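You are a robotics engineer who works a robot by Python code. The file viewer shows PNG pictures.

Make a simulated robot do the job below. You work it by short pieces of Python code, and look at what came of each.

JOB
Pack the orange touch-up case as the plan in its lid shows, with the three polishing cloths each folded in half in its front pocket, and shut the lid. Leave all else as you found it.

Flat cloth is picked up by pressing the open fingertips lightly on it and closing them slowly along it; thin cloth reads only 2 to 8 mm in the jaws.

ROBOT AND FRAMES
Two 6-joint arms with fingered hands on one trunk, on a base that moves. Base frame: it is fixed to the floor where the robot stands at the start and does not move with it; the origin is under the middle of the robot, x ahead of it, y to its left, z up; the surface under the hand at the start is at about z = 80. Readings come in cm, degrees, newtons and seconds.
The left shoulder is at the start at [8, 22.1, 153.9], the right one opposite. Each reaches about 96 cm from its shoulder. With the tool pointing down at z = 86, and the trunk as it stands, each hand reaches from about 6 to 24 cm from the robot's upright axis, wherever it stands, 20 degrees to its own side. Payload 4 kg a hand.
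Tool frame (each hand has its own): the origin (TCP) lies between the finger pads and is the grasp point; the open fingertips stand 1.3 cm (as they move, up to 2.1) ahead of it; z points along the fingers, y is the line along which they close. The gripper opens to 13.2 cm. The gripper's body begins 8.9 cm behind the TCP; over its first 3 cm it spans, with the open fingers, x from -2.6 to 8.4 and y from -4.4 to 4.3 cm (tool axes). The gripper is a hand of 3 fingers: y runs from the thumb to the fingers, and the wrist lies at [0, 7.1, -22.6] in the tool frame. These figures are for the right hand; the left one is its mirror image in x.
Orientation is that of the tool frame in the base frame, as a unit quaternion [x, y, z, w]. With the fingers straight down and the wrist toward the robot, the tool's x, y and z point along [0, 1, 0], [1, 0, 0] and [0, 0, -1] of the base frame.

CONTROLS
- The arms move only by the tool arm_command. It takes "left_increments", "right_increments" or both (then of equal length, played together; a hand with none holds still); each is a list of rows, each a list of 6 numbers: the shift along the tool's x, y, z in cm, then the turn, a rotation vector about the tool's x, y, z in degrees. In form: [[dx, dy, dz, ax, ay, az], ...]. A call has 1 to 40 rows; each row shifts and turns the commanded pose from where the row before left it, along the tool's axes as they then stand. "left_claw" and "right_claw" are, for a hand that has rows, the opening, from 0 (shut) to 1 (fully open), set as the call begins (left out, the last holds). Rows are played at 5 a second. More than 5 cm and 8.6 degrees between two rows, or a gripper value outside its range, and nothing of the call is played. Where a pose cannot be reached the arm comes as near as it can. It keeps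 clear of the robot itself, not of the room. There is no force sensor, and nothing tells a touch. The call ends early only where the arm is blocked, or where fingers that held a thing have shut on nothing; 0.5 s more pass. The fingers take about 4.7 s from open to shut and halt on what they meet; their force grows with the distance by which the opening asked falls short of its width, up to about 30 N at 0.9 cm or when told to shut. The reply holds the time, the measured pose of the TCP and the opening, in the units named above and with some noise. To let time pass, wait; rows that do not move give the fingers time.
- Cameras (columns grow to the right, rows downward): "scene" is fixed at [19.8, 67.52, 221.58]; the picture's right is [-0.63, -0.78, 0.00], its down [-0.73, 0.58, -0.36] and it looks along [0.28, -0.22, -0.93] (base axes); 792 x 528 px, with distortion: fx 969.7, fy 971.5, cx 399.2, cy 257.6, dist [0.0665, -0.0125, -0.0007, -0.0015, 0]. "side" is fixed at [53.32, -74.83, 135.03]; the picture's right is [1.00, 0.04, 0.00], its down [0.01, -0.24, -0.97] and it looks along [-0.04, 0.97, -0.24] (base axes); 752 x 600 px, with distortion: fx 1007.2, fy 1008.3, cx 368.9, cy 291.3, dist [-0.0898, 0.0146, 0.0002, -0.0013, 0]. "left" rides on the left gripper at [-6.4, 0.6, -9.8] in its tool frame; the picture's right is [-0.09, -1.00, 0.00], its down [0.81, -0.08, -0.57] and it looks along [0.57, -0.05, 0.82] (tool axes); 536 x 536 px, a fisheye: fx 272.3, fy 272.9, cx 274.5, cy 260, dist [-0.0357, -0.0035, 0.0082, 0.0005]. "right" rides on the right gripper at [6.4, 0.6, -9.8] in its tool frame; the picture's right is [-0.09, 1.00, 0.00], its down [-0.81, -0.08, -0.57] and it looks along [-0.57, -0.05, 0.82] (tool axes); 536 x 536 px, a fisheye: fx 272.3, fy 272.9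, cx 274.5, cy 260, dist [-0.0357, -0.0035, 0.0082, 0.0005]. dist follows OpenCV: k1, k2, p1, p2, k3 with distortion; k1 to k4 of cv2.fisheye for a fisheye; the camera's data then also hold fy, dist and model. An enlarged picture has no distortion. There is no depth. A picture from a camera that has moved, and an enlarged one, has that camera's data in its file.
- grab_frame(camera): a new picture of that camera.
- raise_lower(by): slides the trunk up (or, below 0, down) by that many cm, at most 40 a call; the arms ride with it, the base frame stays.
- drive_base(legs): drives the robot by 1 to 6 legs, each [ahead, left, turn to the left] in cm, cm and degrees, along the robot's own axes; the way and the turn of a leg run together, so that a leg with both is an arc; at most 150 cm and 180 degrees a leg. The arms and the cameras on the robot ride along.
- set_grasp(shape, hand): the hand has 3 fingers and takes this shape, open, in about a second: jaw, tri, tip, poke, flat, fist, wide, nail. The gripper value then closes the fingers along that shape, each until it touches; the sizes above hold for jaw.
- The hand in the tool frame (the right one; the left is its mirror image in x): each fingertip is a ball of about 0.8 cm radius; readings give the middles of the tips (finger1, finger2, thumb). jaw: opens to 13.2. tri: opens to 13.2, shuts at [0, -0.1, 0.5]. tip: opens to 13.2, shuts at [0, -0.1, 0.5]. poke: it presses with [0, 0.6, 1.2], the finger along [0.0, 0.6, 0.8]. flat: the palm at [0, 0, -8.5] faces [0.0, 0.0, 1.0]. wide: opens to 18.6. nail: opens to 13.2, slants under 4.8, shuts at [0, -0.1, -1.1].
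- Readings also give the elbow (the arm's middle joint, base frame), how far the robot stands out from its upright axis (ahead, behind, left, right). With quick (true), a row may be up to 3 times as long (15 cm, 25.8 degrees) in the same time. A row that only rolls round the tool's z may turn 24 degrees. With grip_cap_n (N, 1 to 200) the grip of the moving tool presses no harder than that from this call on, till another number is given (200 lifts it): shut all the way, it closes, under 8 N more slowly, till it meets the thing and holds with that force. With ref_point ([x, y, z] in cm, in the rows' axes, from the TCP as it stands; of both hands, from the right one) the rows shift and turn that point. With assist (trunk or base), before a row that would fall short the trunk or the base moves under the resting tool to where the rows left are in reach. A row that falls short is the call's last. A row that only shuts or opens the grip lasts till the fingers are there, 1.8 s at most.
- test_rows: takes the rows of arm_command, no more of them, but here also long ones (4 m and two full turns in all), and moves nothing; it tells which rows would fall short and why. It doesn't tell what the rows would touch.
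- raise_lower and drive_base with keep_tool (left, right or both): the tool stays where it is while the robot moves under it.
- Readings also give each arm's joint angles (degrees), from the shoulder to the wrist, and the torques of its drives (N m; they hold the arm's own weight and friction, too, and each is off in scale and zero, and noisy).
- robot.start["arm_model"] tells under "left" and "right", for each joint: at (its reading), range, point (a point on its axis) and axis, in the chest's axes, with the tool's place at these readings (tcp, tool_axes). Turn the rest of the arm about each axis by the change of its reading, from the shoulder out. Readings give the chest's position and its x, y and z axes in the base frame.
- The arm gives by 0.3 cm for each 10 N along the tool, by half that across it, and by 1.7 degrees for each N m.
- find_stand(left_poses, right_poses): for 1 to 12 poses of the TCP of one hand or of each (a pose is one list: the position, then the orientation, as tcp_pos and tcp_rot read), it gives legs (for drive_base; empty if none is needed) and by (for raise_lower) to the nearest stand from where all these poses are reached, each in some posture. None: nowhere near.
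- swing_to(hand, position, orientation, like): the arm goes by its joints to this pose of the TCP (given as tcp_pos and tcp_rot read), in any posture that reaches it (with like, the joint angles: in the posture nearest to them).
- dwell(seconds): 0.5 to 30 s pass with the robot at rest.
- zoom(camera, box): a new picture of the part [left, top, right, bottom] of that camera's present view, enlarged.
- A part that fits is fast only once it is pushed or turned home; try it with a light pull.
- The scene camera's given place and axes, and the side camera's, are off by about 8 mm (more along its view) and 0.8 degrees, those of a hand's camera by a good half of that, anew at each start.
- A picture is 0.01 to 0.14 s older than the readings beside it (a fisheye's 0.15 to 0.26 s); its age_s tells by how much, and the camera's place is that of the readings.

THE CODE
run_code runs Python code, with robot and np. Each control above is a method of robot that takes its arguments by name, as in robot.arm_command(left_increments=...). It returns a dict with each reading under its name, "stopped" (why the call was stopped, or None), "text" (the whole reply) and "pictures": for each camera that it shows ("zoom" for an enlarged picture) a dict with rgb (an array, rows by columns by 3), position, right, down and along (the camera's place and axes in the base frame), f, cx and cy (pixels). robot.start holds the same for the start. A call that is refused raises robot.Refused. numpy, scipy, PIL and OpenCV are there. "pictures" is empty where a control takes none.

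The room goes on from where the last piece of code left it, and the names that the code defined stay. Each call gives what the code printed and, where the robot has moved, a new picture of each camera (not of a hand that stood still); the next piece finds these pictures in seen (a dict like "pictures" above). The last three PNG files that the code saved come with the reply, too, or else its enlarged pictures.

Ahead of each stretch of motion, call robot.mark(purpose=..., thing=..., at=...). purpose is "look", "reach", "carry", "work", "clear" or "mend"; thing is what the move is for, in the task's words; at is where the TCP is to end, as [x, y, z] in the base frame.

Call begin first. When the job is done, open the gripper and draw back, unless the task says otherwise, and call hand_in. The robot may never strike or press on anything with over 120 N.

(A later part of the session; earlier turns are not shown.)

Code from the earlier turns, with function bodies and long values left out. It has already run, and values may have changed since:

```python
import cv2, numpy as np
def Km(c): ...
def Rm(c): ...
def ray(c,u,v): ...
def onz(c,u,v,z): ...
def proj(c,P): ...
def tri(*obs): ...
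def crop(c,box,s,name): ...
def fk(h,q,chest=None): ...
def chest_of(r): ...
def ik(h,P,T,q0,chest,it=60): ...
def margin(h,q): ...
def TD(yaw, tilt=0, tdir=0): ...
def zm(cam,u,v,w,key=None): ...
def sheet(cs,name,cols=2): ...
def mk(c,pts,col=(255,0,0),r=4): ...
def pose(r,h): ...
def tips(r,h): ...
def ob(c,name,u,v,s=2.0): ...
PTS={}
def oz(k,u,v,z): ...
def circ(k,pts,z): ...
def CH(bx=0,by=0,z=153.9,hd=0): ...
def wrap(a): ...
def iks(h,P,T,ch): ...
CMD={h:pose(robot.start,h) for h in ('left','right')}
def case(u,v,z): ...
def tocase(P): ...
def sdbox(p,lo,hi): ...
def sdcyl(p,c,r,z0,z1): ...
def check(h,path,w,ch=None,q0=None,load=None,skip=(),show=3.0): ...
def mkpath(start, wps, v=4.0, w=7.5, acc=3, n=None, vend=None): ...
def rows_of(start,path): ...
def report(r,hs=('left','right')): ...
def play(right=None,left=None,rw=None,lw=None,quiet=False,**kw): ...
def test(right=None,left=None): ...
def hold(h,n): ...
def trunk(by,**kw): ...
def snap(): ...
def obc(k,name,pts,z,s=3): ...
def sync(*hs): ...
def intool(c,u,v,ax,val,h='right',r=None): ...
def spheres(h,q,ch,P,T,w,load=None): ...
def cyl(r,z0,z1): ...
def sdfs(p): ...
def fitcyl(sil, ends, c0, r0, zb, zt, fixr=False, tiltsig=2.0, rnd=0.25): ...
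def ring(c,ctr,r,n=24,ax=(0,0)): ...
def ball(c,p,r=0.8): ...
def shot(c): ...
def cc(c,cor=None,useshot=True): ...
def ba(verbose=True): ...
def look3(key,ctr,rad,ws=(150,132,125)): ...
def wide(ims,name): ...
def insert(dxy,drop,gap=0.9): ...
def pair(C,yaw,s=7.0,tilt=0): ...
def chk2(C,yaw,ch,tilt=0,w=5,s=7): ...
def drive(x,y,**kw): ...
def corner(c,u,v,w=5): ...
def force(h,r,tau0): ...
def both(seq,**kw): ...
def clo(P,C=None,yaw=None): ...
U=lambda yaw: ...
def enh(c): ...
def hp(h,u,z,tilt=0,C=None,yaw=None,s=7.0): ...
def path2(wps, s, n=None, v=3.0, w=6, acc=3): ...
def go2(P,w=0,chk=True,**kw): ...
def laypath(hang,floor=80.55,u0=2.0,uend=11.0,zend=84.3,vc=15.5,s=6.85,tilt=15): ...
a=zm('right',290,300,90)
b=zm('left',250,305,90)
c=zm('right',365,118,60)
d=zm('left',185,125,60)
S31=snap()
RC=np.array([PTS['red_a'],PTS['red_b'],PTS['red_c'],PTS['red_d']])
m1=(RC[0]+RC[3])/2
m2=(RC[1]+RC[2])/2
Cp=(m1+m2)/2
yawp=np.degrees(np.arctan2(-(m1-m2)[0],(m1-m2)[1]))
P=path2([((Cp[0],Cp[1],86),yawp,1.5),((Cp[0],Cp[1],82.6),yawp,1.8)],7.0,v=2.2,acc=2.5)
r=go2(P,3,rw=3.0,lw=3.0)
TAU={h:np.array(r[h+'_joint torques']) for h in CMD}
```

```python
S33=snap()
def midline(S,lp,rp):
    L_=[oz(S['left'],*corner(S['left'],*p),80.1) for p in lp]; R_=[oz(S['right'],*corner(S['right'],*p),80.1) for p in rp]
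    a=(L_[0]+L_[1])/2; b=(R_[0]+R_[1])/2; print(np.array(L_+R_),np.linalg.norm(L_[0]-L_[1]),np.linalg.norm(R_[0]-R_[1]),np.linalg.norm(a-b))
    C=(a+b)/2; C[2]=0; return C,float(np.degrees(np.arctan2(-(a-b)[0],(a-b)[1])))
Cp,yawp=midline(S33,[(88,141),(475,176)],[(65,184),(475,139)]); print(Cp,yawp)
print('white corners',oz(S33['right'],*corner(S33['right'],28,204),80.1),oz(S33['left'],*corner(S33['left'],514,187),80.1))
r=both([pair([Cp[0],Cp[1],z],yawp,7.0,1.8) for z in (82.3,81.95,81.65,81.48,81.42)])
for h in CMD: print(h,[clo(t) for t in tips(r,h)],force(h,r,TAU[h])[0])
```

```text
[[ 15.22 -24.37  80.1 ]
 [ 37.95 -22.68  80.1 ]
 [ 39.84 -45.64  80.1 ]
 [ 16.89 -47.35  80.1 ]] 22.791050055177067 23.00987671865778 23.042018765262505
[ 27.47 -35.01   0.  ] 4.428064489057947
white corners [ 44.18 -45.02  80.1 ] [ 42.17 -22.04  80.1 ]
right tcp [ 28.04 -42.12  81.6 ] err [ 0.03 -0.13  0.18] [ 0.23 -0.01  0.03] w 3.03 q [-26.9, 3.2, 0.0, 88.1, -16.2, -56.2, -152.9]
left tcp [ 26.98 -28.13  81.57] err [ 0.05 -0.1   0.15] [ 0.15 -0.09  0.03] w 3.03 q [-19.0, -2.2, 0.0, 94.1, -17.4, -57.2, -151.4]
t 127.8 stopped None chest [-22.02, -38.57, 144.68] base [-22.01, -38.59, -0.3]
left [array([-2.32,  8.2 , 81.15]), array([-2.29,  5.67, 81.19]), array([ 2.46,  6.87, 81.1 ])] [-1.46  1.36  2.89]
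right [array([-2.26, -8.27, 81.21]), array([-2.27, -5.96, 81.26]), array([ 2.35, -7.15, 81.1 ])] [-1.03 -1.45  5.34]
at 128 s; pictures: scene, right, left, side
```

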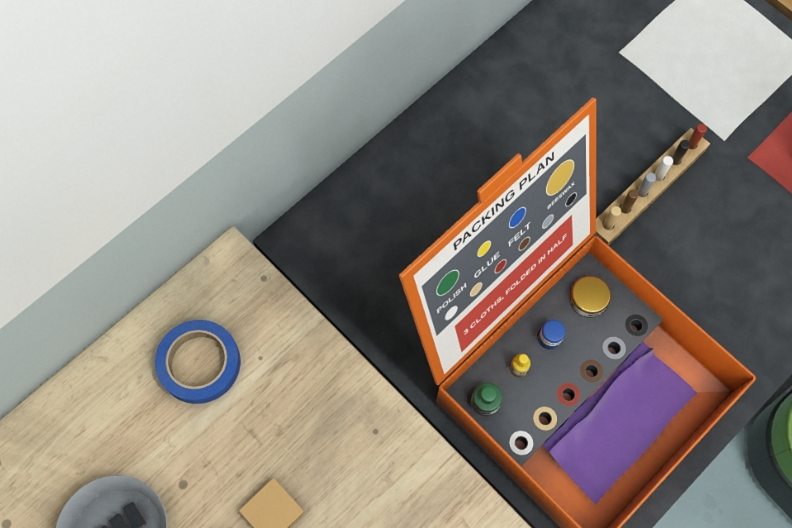

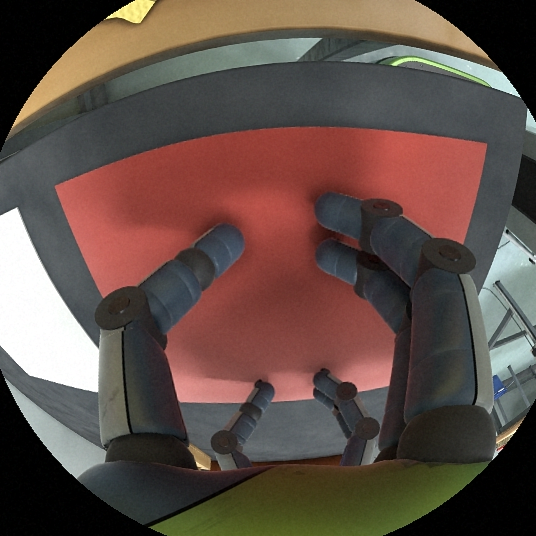

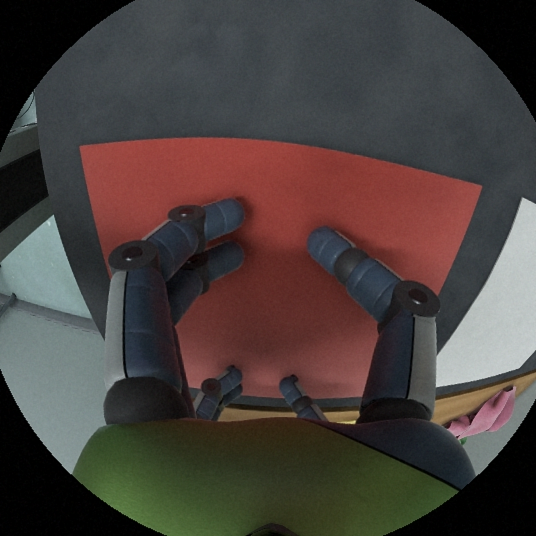

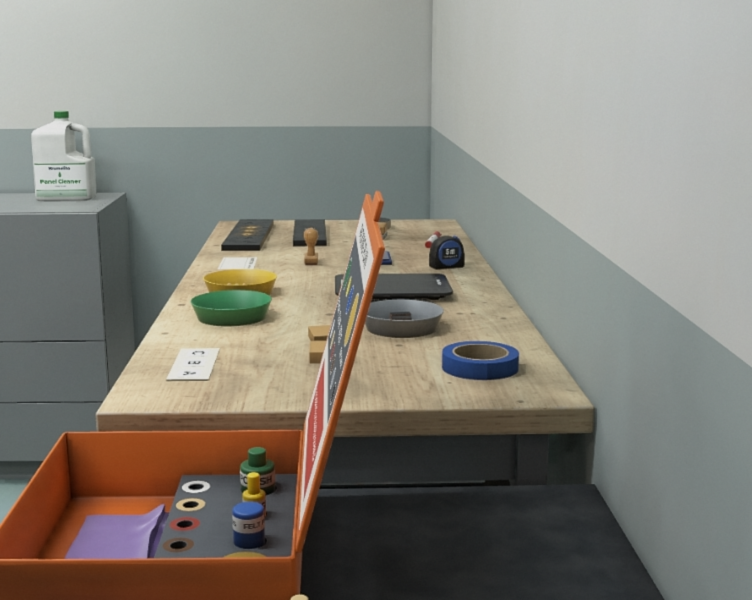

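```python
robot.mark(purpose='work',thing='red polishing cloth',at=[28.0,-42.0,81.4])
r=both([pair([Cp[0],Cp[1],z],yawp,7.0,t) for z,t in ((81.4,0.9),(81.37,0.0))])
for h in CMD: print(h,[clo(t) for t in tips(r,h)],force(h,r,TAU[h])[0])
r=play(hold('right',2),hold('left',2),rw=0,lw=0,grip_cap_n=7)
for h in CMD: print(h,[clo(t) for t in tips(r,h)],force(h,r,TAU[h])[0])
def pinchview():
    a=zm('right',285,215,170);b=zm('left',275,215,170);c=zm('right',290,380,110);d=zm('left',258,375,110);sheet([enh(x) for x in (a,b,c,d)],'a.png')
pinchview()
```

```text
right tcp [ 28.01 -42.11  81.5 ] err [-0.   -0.12  0.13] [ 0.01 -0.16  0.03] w 3.06 q [-27.5, 2.2, 0.0, 88.7, -18.0, -54.3, -151.4]
left tcp [ 26.97 -28.13  81.54] err [ 0.04 -0.1   0.17] [0.16 0.17 0.03] w 2.92 q [-19.4, -3.0, 0.0, 94.5, -18.7, -55.8, -150.2]
t 128.6 stopped None chest [-22.09, -38.57, 144.67] base [-22.01, -38.59, -0.3]
left [array([-2.32,  8.2 , 81.06]), array([-2.29,  5.67, 81.09]), array([ 2.46,  6.87, 81.13])] [-0.76  0.32  2.75]
right [array([-2.27, -8.26, 81.03]), array([-2.28, -5.95, 81.07]), array([ 2.34, -7.14, 81.08])] [ 0.46 -0.24  1.82]
right tcp [ 27.97 -42.07  81.52] err [-0.04 -0.08  0.15] [-0.01  0.16  0.03] w 0.0 q [-27.5, 2.3, 0.0, 88.6, -17.8, -54.6, -151.7]
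left tcp [ 26.96 -28.17  81.48] err [ 0.03 -0.14  0.11] [ 0.08 -0.08  0.03] w 0.0 q [-19.5, -3.1, 0.0, 94.6, -18.9, -55.4, -150.0]
t 131.6 stopped None chest [-22.09, -38.57, 144.67] base [-22.01, -38.59, -0.3]
left [array([-0.23,  8.02, 81.02]), array([-0.16,  5.68, 80.96]), array([ 0.71,  6.81, 81.15])] [-0.5  -0.23  4.03]
right [array([-0.65, -8.33, 81.03]), array([-0.93, -5.91, 81.09]), array([ 0.02, -7.12, 81.19])] [-4.92 -1.35  7.07]
at 132 s; pictures: scene, right, left, side, a.png
```

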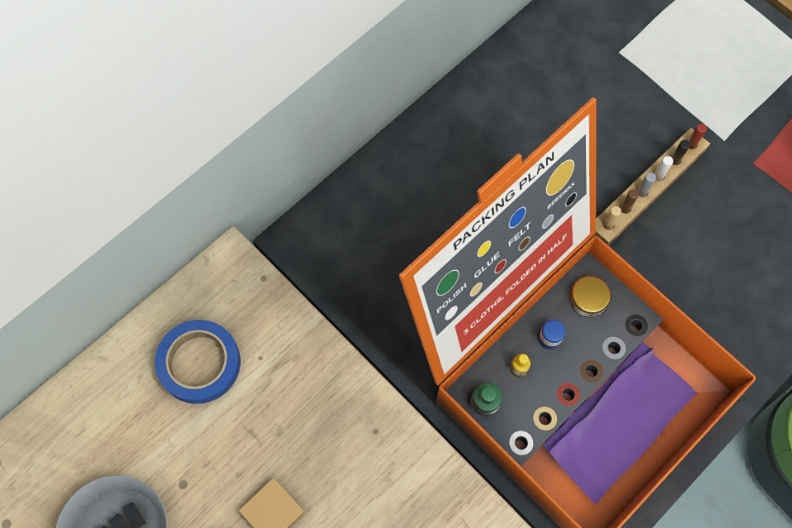

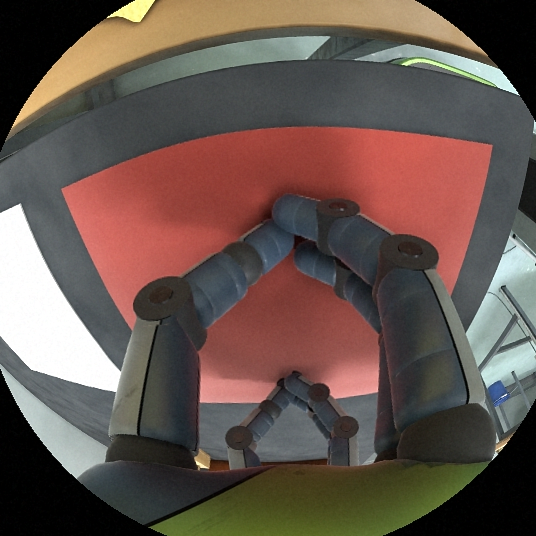

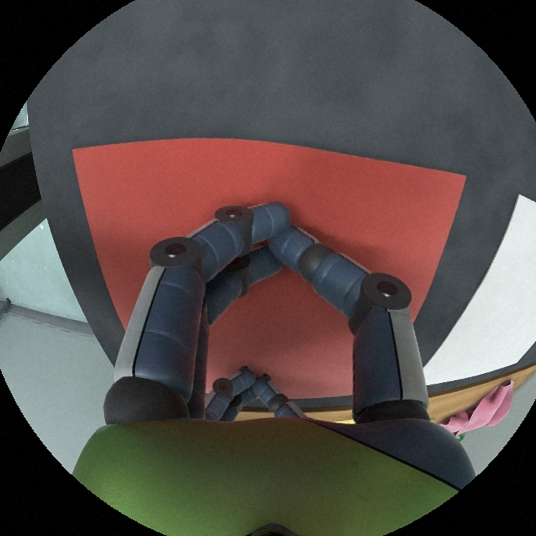

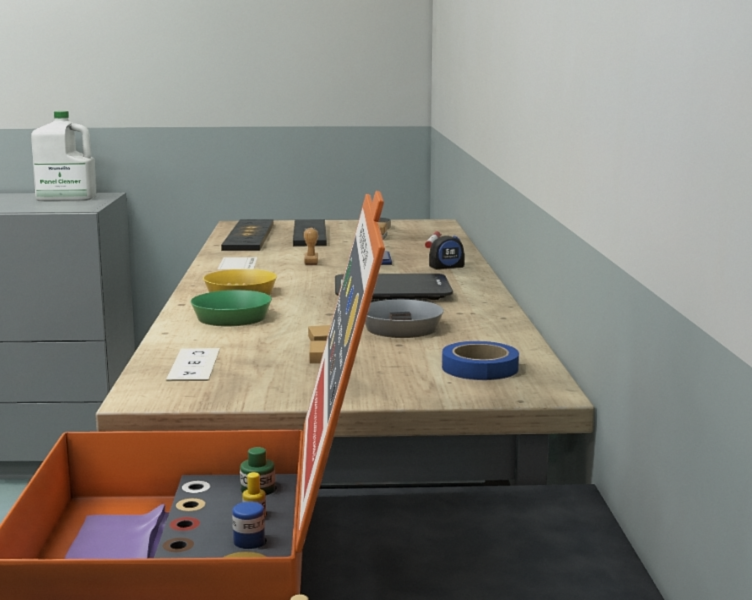

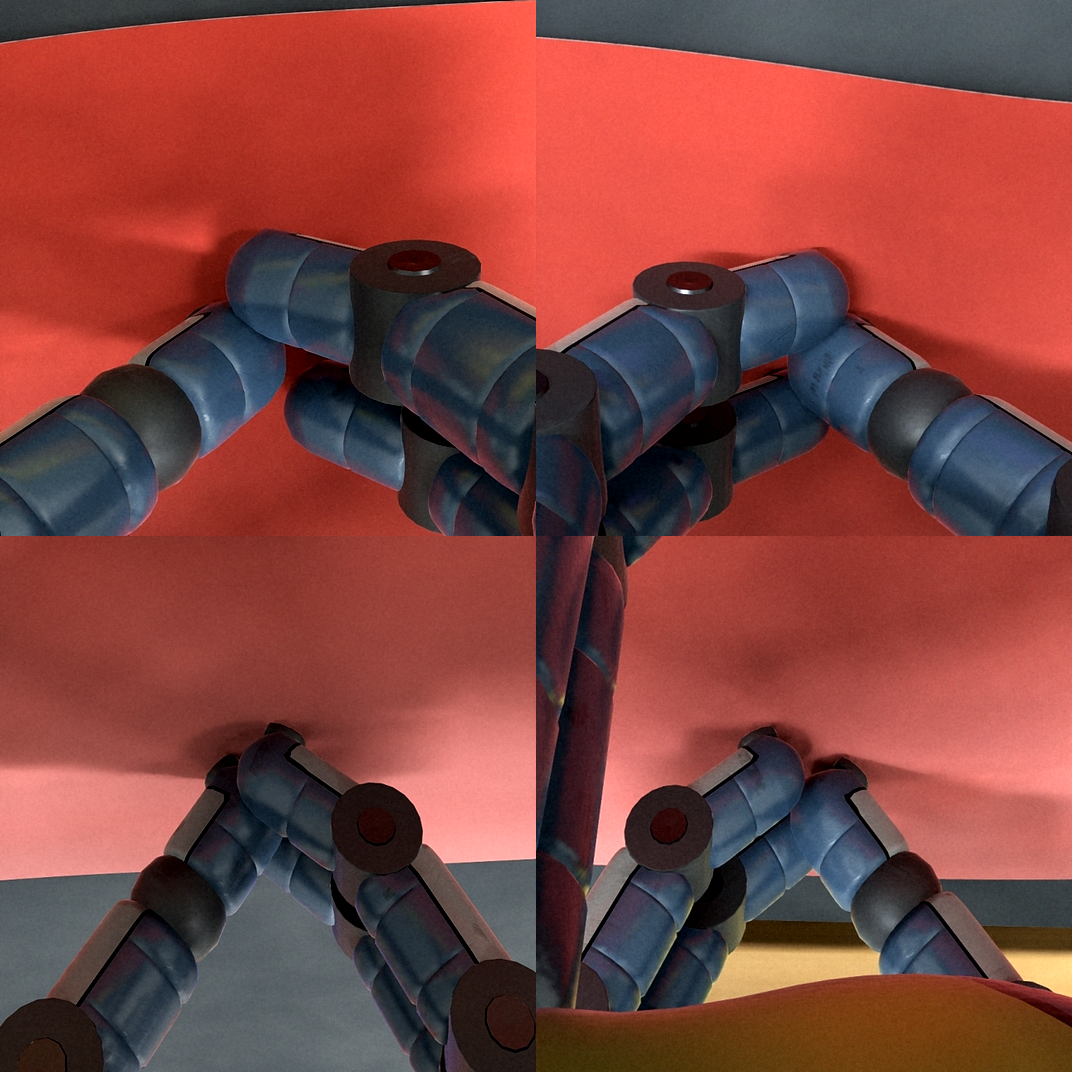

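```python
S34=snap()
Cp,yawp=midline(S34,[(72,150),(466,175)],[(62,188),(492,145)]); print(Cp,yawp)
robot.mark(purpose='mend',thing='red polishing cloth',at=[27.3,-42.0,81.4])
old={h:CMD[h] for h in CMD}; new=lambda z:pair([Cp[0],Cp[1],z],yawp,7.0,0.3)
seq=[{h:(old[h][0]+[0,0,dz],old[h][1]) for h in CMD} for dz in (0.6,1.0)]
seq+=[{h:(old[h][0]*(1-f)+new(81.37)[h][0]*f+[0,0,1.1],new(0)[h][1]) for h in CMD} for f in (.15,.35,.55,.75,.9,1,1,1)]
seq+=[new(z) for z in (82.3,82.0,81.7,81.45,81.33)]
r=both(seq,rw=6.7,lw=6.7,grip_cap_n=200)
for h in CMD: print(h,[clo(t) for t in tips(r,h)],force(h,r,TAU[h])[0])
```

```text
[[ 15.2  -24.44  80.1 ]
 [ 36.66 -22.58  80.1 ]
 [ 39.66 -45.23  80.1 ]
 [ 16.89 -47.31  80.1 ]] 21.542476817562978 22.86227159967756 22.879616513922386
[ 27.1  -34.89   0.  ] 5.879286404894339
right tcp [ 27.83 -41.99  81.5 ] err [ 0.01 -0.14  0.17] [ 0.03 -0.3   0.12] w 6.66 q [-27.5, 2.0, 0.0, 89.0, -16.7, -54.1, -153.5]
left tcp [ 26.43 -28.03  81.5 ] err [ 0.04 -0.1   0.17] [ 0.1  -0.05  0.04] w 6.7 q [-19.8, -3.8, 0.0, 95.3, -19.8, -56.3, -148.2]
t 134.8 stopped None chest [-22.03, -38.58, 144.69] base [-22.01, -38.59, -0.3]
left [array([-4.03,  8.04, 81.02]), array([-4.14,  5.62, 80.98]), array([ 4.35,  6.89, 81.06])] [-2.19 -0.57  3.84]
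right [array([-4.07, -8.33, 81.05]), array([-4.11, -5.97, 80.9 ]), array([ 4.31, -7.1 , 81.11])] [-1.95  0.27  4.32]
at 135 s; pictures: scene, right, left, side
```

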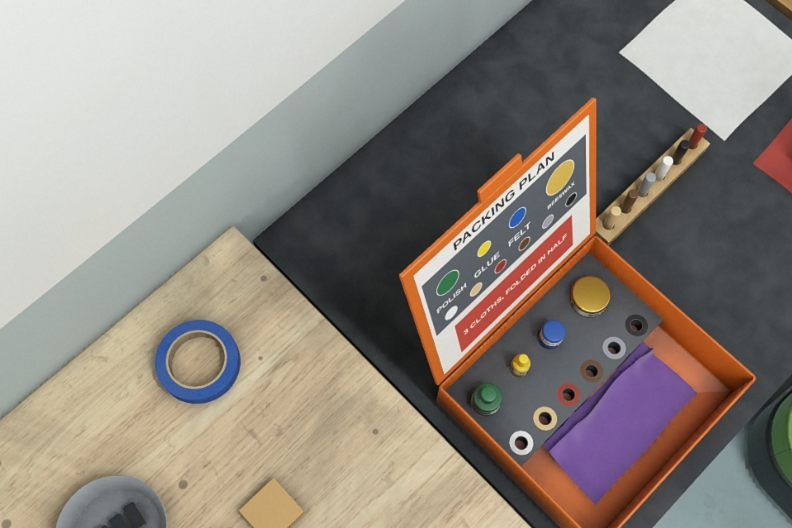

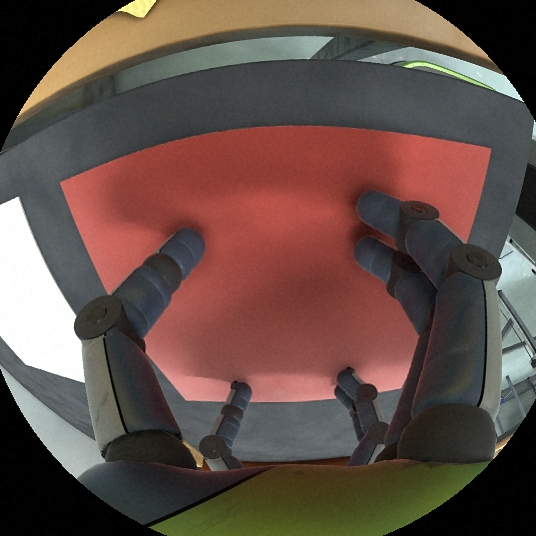

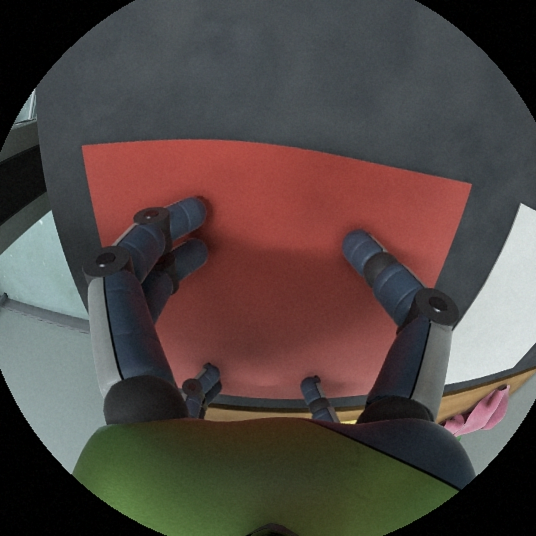

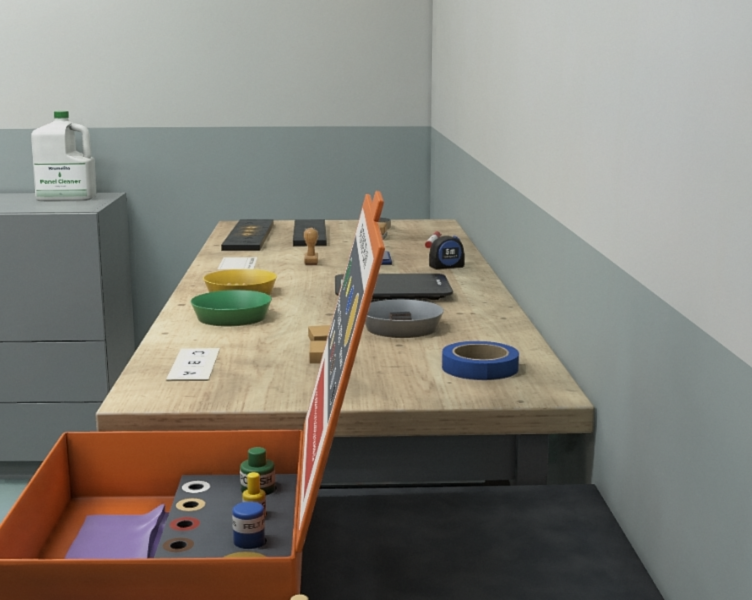

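```python
S35=snap()
C_,y_=midline(S35,[(82,146),(472,184)],[(61,183),(491,148)]); print(clo(C_),y_)
robot.mark(purpose='work',thing='red polishing cloth',at=[27.8,-42.0,81.4])
r=play(hold('right',1),hold('left',1),rw=3.0,lw=3.0,grip_cap_n=7)
for h in CMD: print(h,[clo(t) for t in tips(r,h)],force(h,r,TAU[h])[0])
pinchview()
```

```text
[[ 15.27 -24.41  80.1 ]
 [ 36.58 -22.51  80.1 ]
 [ 39.56 -45.22  80.1 ]
 [ 17.   -47.3   80.1 ]] 21.400418268576566 22.662219615158165 22.924125907521265
[0.   0.03 0.  ] 5.8928727390621445
right tcp [ 27.78 -42.    81.44] err [-0.04 -0.15  0.11] [-0.07  0.1   0.04] w 2.79 q [-27.5, 2.2, 0.0, 88.7, -16.6, -54.3, -153.6]
left tcp [ 26.41 -28.02  81.43] err [ 0.02 -0.09  0.1 ] [ 0.1  -0.05  0.04] w 2.75 q [-19.8, -3.7, 0.0, 95.2, -19.8, -56.3, -148.2]
t 136.5 stopped None chest [-22.08, -38.58, 144.67] base [-22.01, -38.59, -0.3]
left [array([-1.89,  8.13, 81.04]), array([-1.97,  5.71, 81.02]), array([ 1.79,  6.95, 81.27])] [-0.32  0.43  1.98]
right [array([-2.52, -8.32, 80.98]), array([-1.9 , -5.94, 81.1 ]), array([ 1.61, -7.12, 81.21])] [-0.63  0.27  2.38]
at 137 s; pictures: scene, right, left, side, a.png
```

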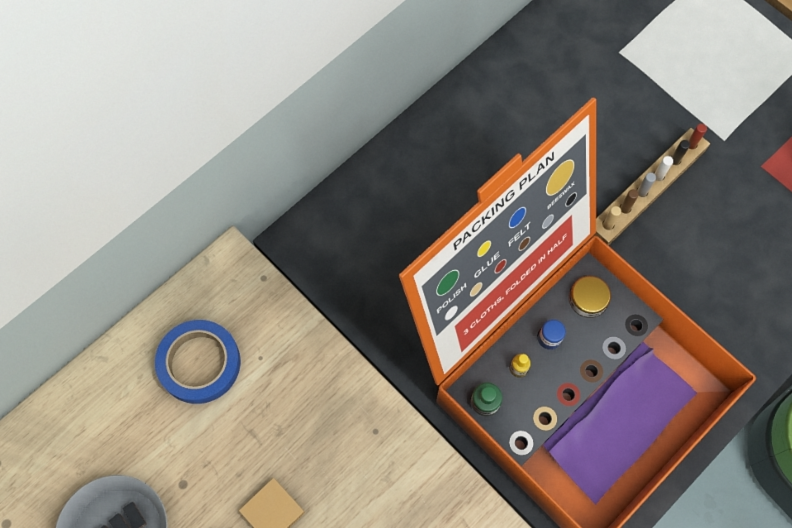

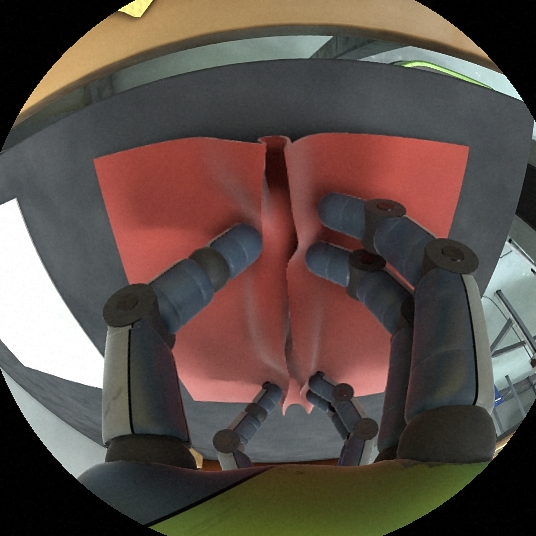

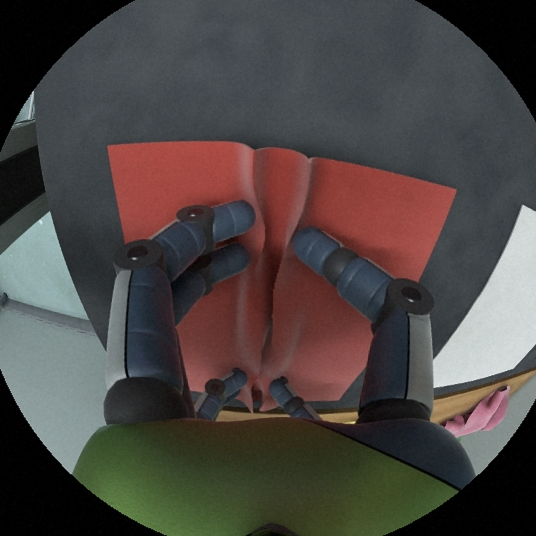

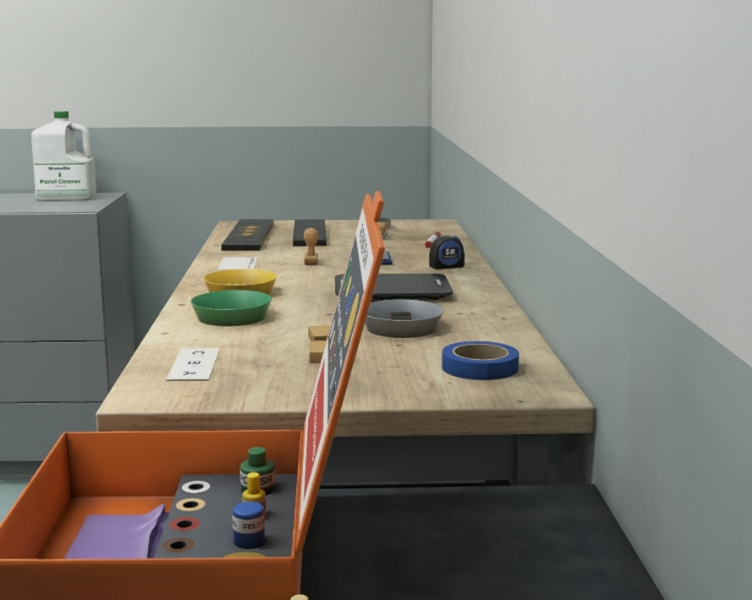

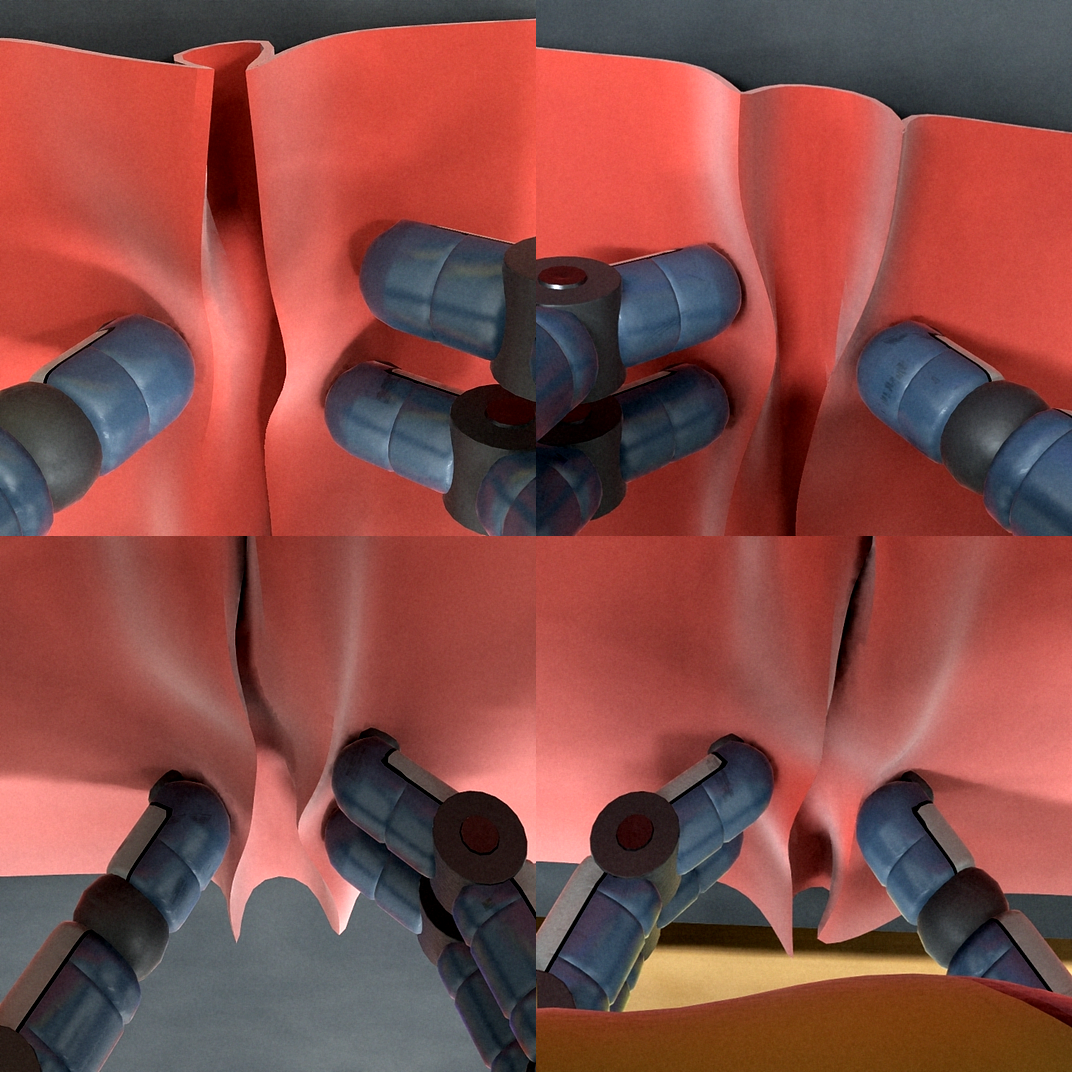

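```python
r=play(hold('right',2),hold('left',2),rw=0,lw=0,grip_cap_n=10)
for h in CMD: print(h,[clo(t) for t in tips(r,h)])
pinchview()
```

```text
right tcp [ 27.81 -41.98  81.42] err [-0.01 -0.13  0.09] [ 0.02 -0.14  0.12] w 1.05 q [-27.5, 2.1, 0.0, 88.8, -16.6, -54.1, -153.5]
left tcp [ 26.4  -28.02  81.38] err [ 0.01 -0.09  0.05] [ 0.1  -0.05  0.04] w 1.16 q [-19.8, -3.8, 0.0, 95.2, -19.9, -56.1, -148.1]
t 138.1 stopped None chest [-22.02, -38.57, 144.67] base [-22.01, -38.59, -0.3]
left [array([-0.98,  8.06, 81.18]), array([-1.07,  5.7 , 81.05]), array([ 0.82,  6.96, 81.37])]
right [array([-1.24, -8.39, 81.01]), array([-1.07, -5.86, 81.03]), array([ 0.74, -7.12, 81.25])]
at 138 s; pictures: scene, right, left, side, a.png
```

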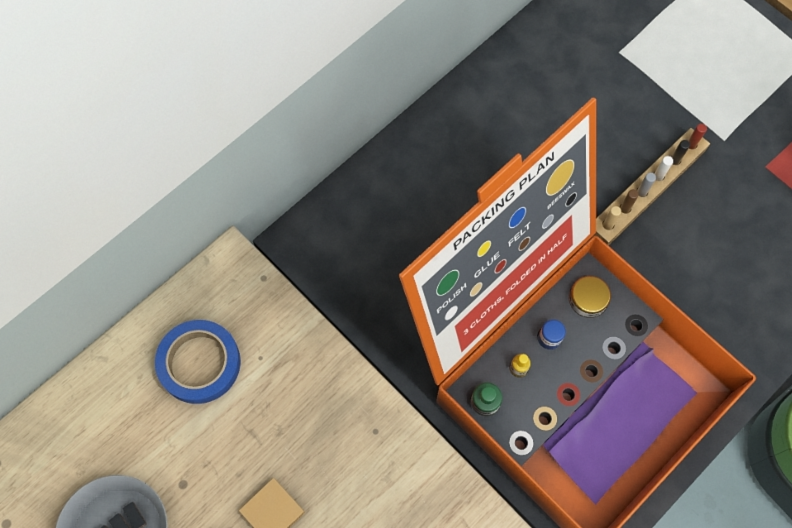

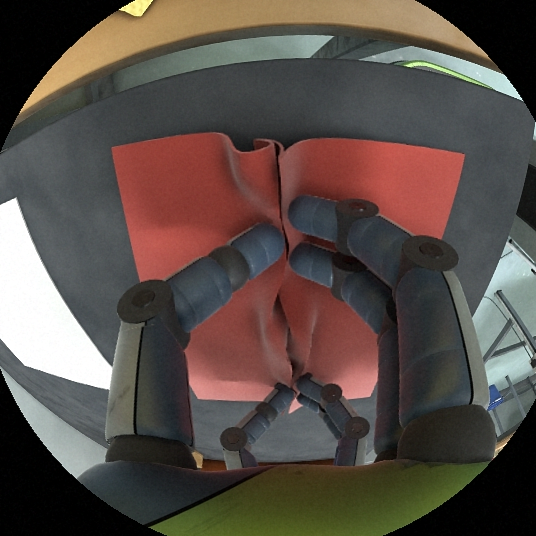

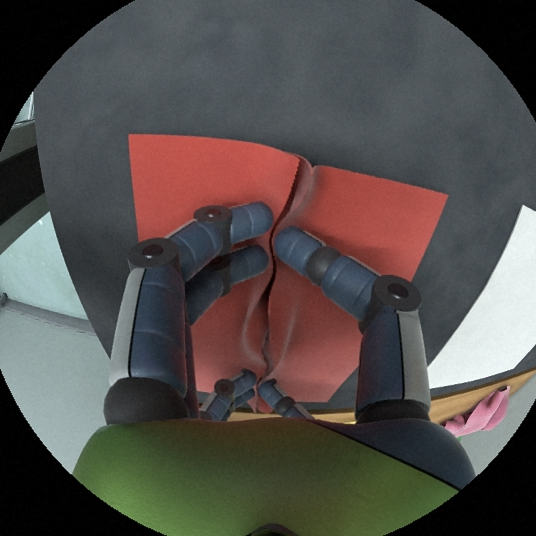

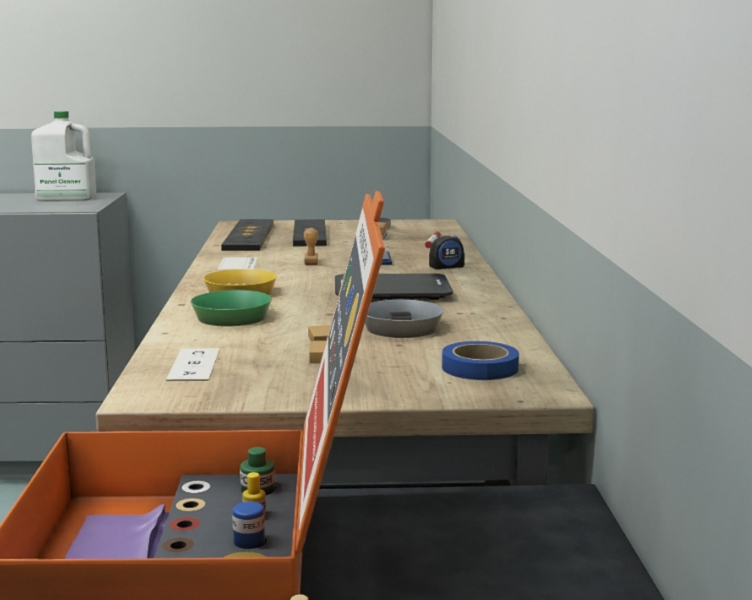

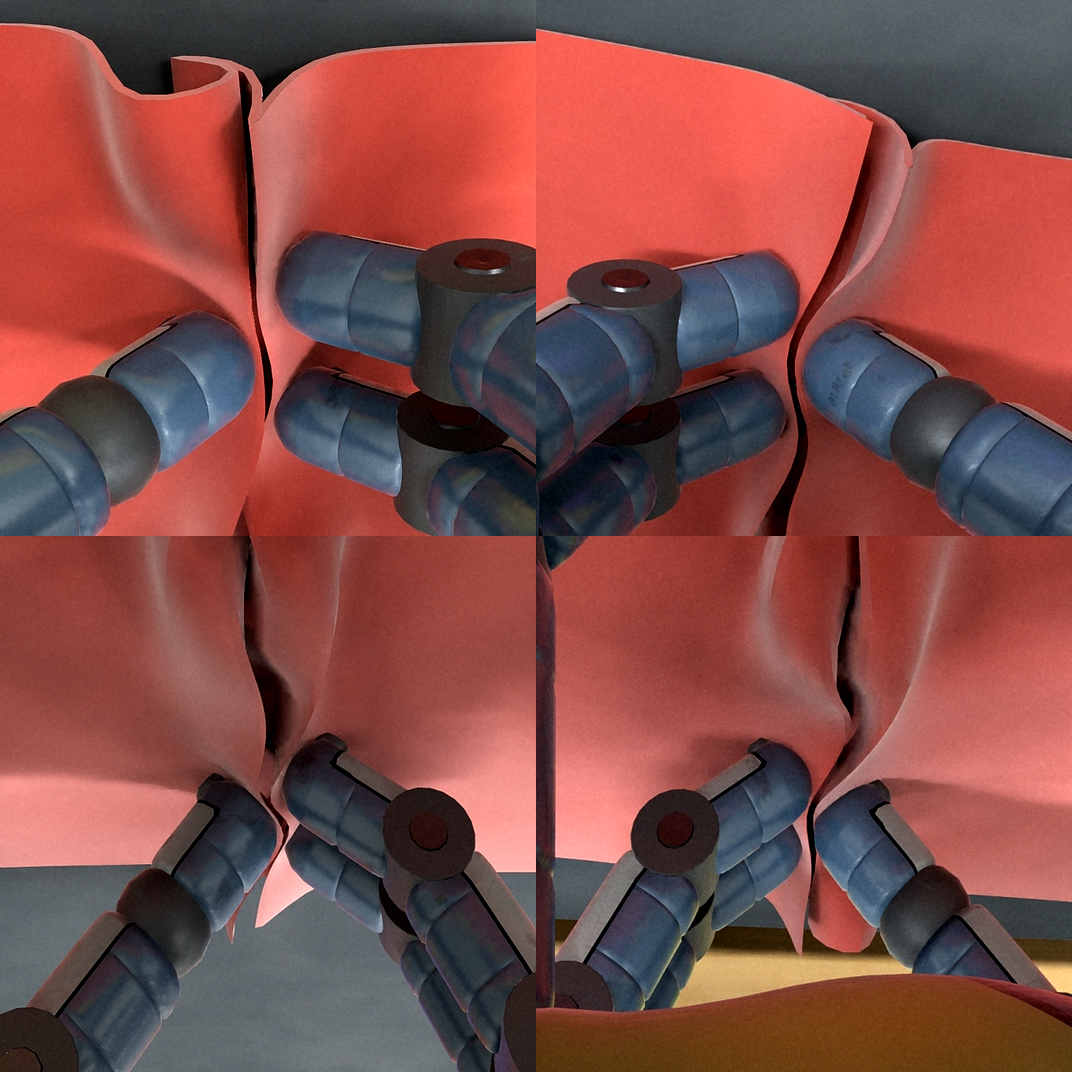

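```python
robot.mark(purpose='carry',thing='red polishing cloth',at=[23,16.7,84.5])
r=both([pair([Cp[0],Cp[1],z],yawp,7.0,0.3) for z in (81.55,81.9,82.5,83.3,84.3,85.4,86.2,86.5)])
for h in CMD: print(h,r[h+'_fingertips'])
pinchview()
```

```text
right tcp [ 27.87 -41.97  86.48] err [ 0.05 -0.12 -0.02] [ 0.1  -0.05  0.04] w 0.34 q [-27.5, 2.0, 0.0, 97.4, -15.2, -62.3, -156.2]
left tcp [ 26.37 -28.07  86.47] err [-0.02 -0.14 -0.03] [ 0.1  -0.05  0.04] w 0.58 q [-19.9, -4.0, 0.0, 103.9, -18.3, -64.2, -151.2]
t 140.6 stopped None chest [-21.98, -38.57, 144.67] base [-22.01, -38.59, -0.3]
left [[-1.2, 0.74, 0.44], [1.18, 0.9, 0.47], [-0.01, -0.71, 0.2]]
right [[1.19, 0.87, 0.4], [-1.2, 0.61, 0.42], [-0.02, -0.55, 0.18]]
at 141 s; pictures: scene, right, left, side, a.png
```

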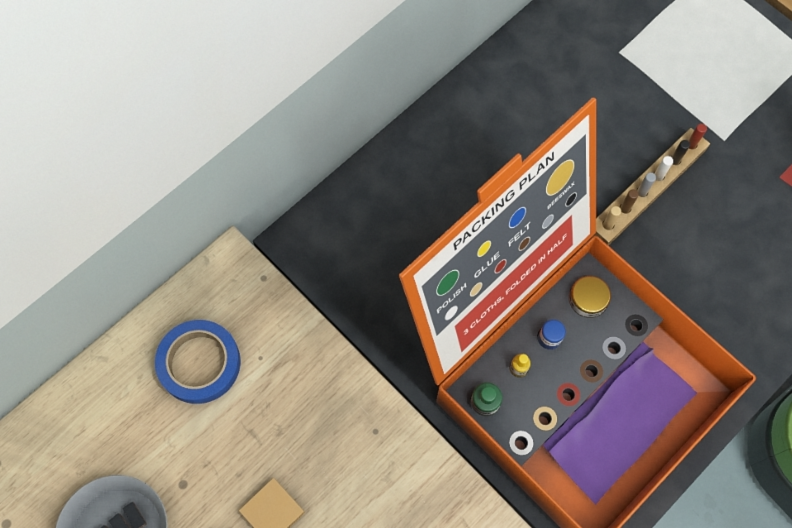

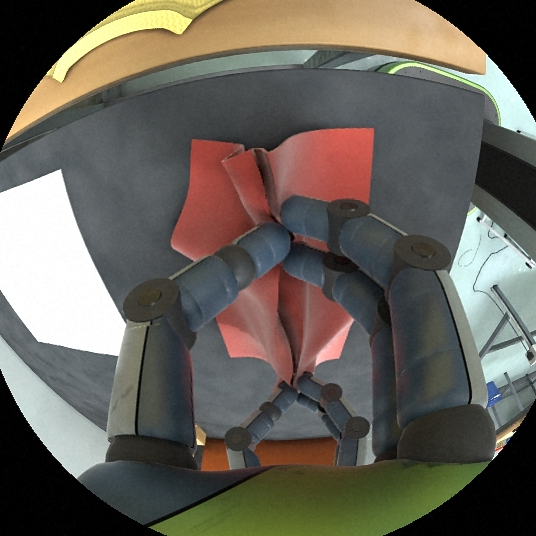

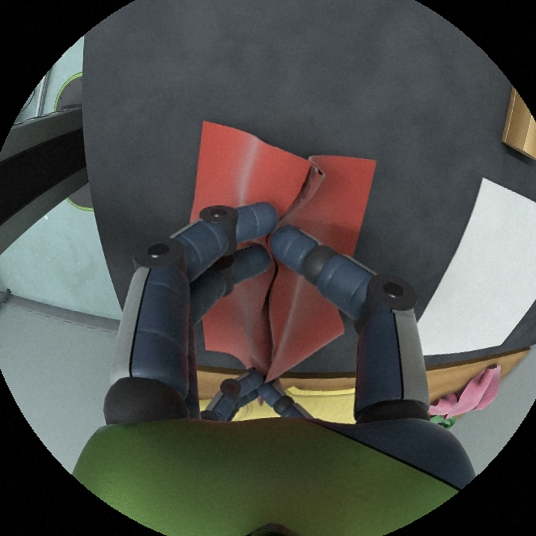

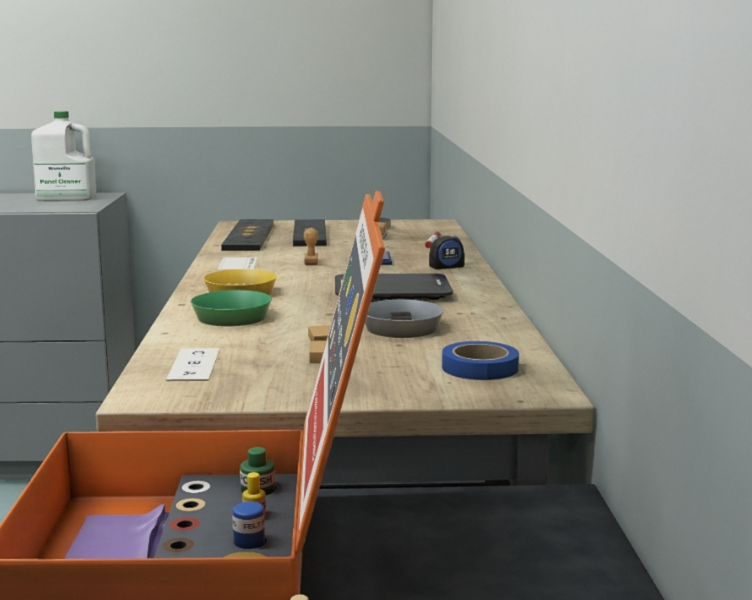

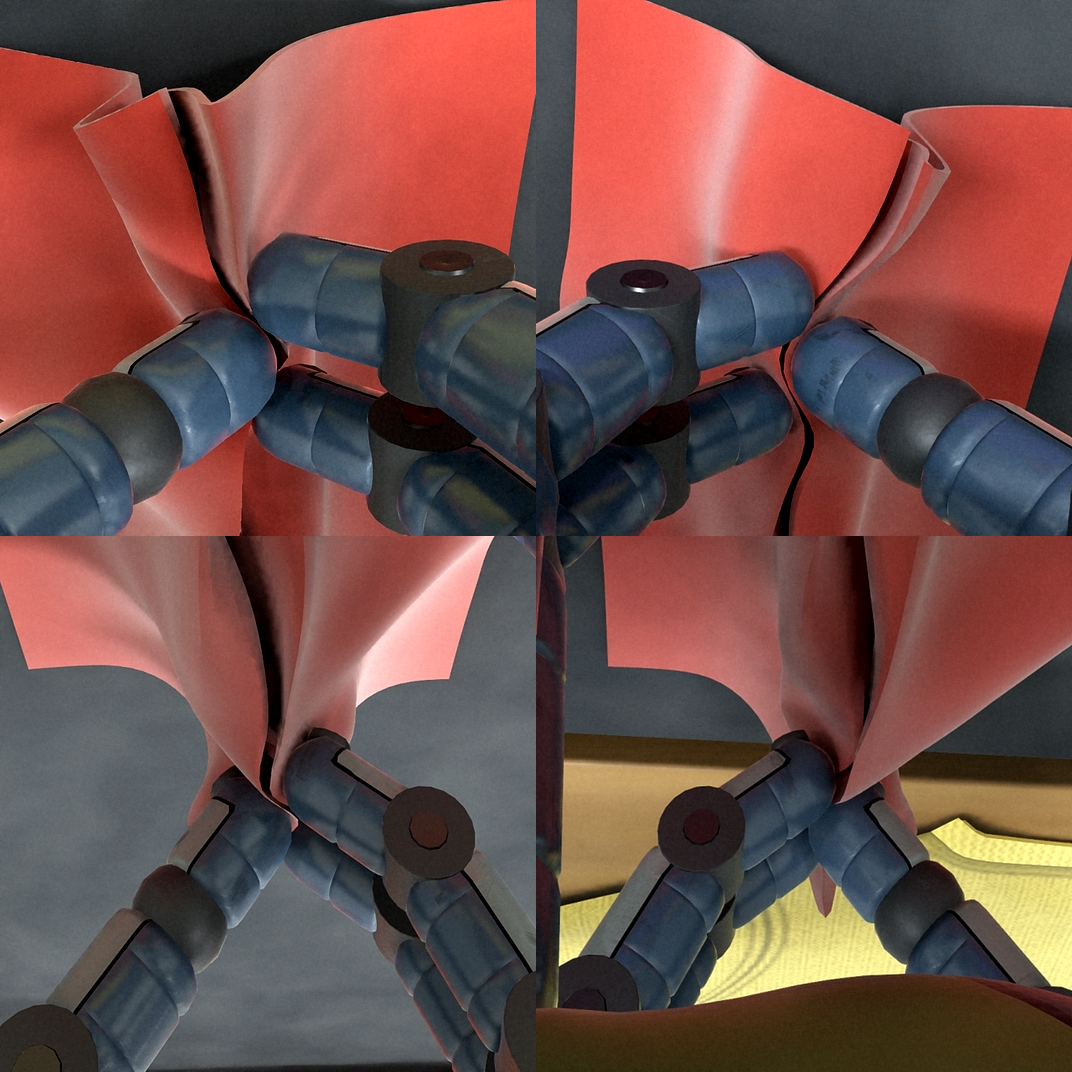

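```python
c0=(CMD['left'][0]+CMD['right'][0])/2
P=path2([((c0[0]-.3,c0[1],92),yawp,0.3),((22.5,c0[1],98.5),5.3,0),((17,c0[1],101.3),5,0)],7.0,v=2.2)
r=go2(P)
for h in CMD: print(h,r[h+'_fingertips'])
pinchview()
```

```text
left 12 rows; ik err 0.01 margin 10 at 11 max dq 4.1 end q [ -26.  -11.    0.  137.  -19.  -90. -155.] {}
right 12 rows; ik err 0.00 margin 13 at 4 max dq 4.1 end q [ -37.   -4.    0.  130.  -20.  -90. -155.] {}
right tcp [ 17.65 -42.02 101.33] err [ 0.04 -0.16  0.03] [0.16 0.01 0.27] w 0.2 q [-36.2, -4.7, 0.0, 130.5, -19.0, -89.9, -155.5]
left tcp [ 16.45 -28.11 101.29] err [ 0.06 -0.19 -0.01] [-0.08 -0.08 -0.06] w 0.58 q [-27.2, -11.5, 0.0, 136.9, -20.2, -89.9, -154.0]
t 143.6 stopped None chest [-22.08, -38.57, 144.67] base [-22.01, -38.59, -0.3]
left [[-1.2, 0.74, 0.44], [1.18, 0.9, 0.47], [-0.01, -0.71, 0.2]]
right [[1.11, 0.74, 0.39], [-1.17, 0.77, 0.48], [0.01, -0.35, 0.17]]
at 144 s; pictures: scene, right, left, side, a.png
```

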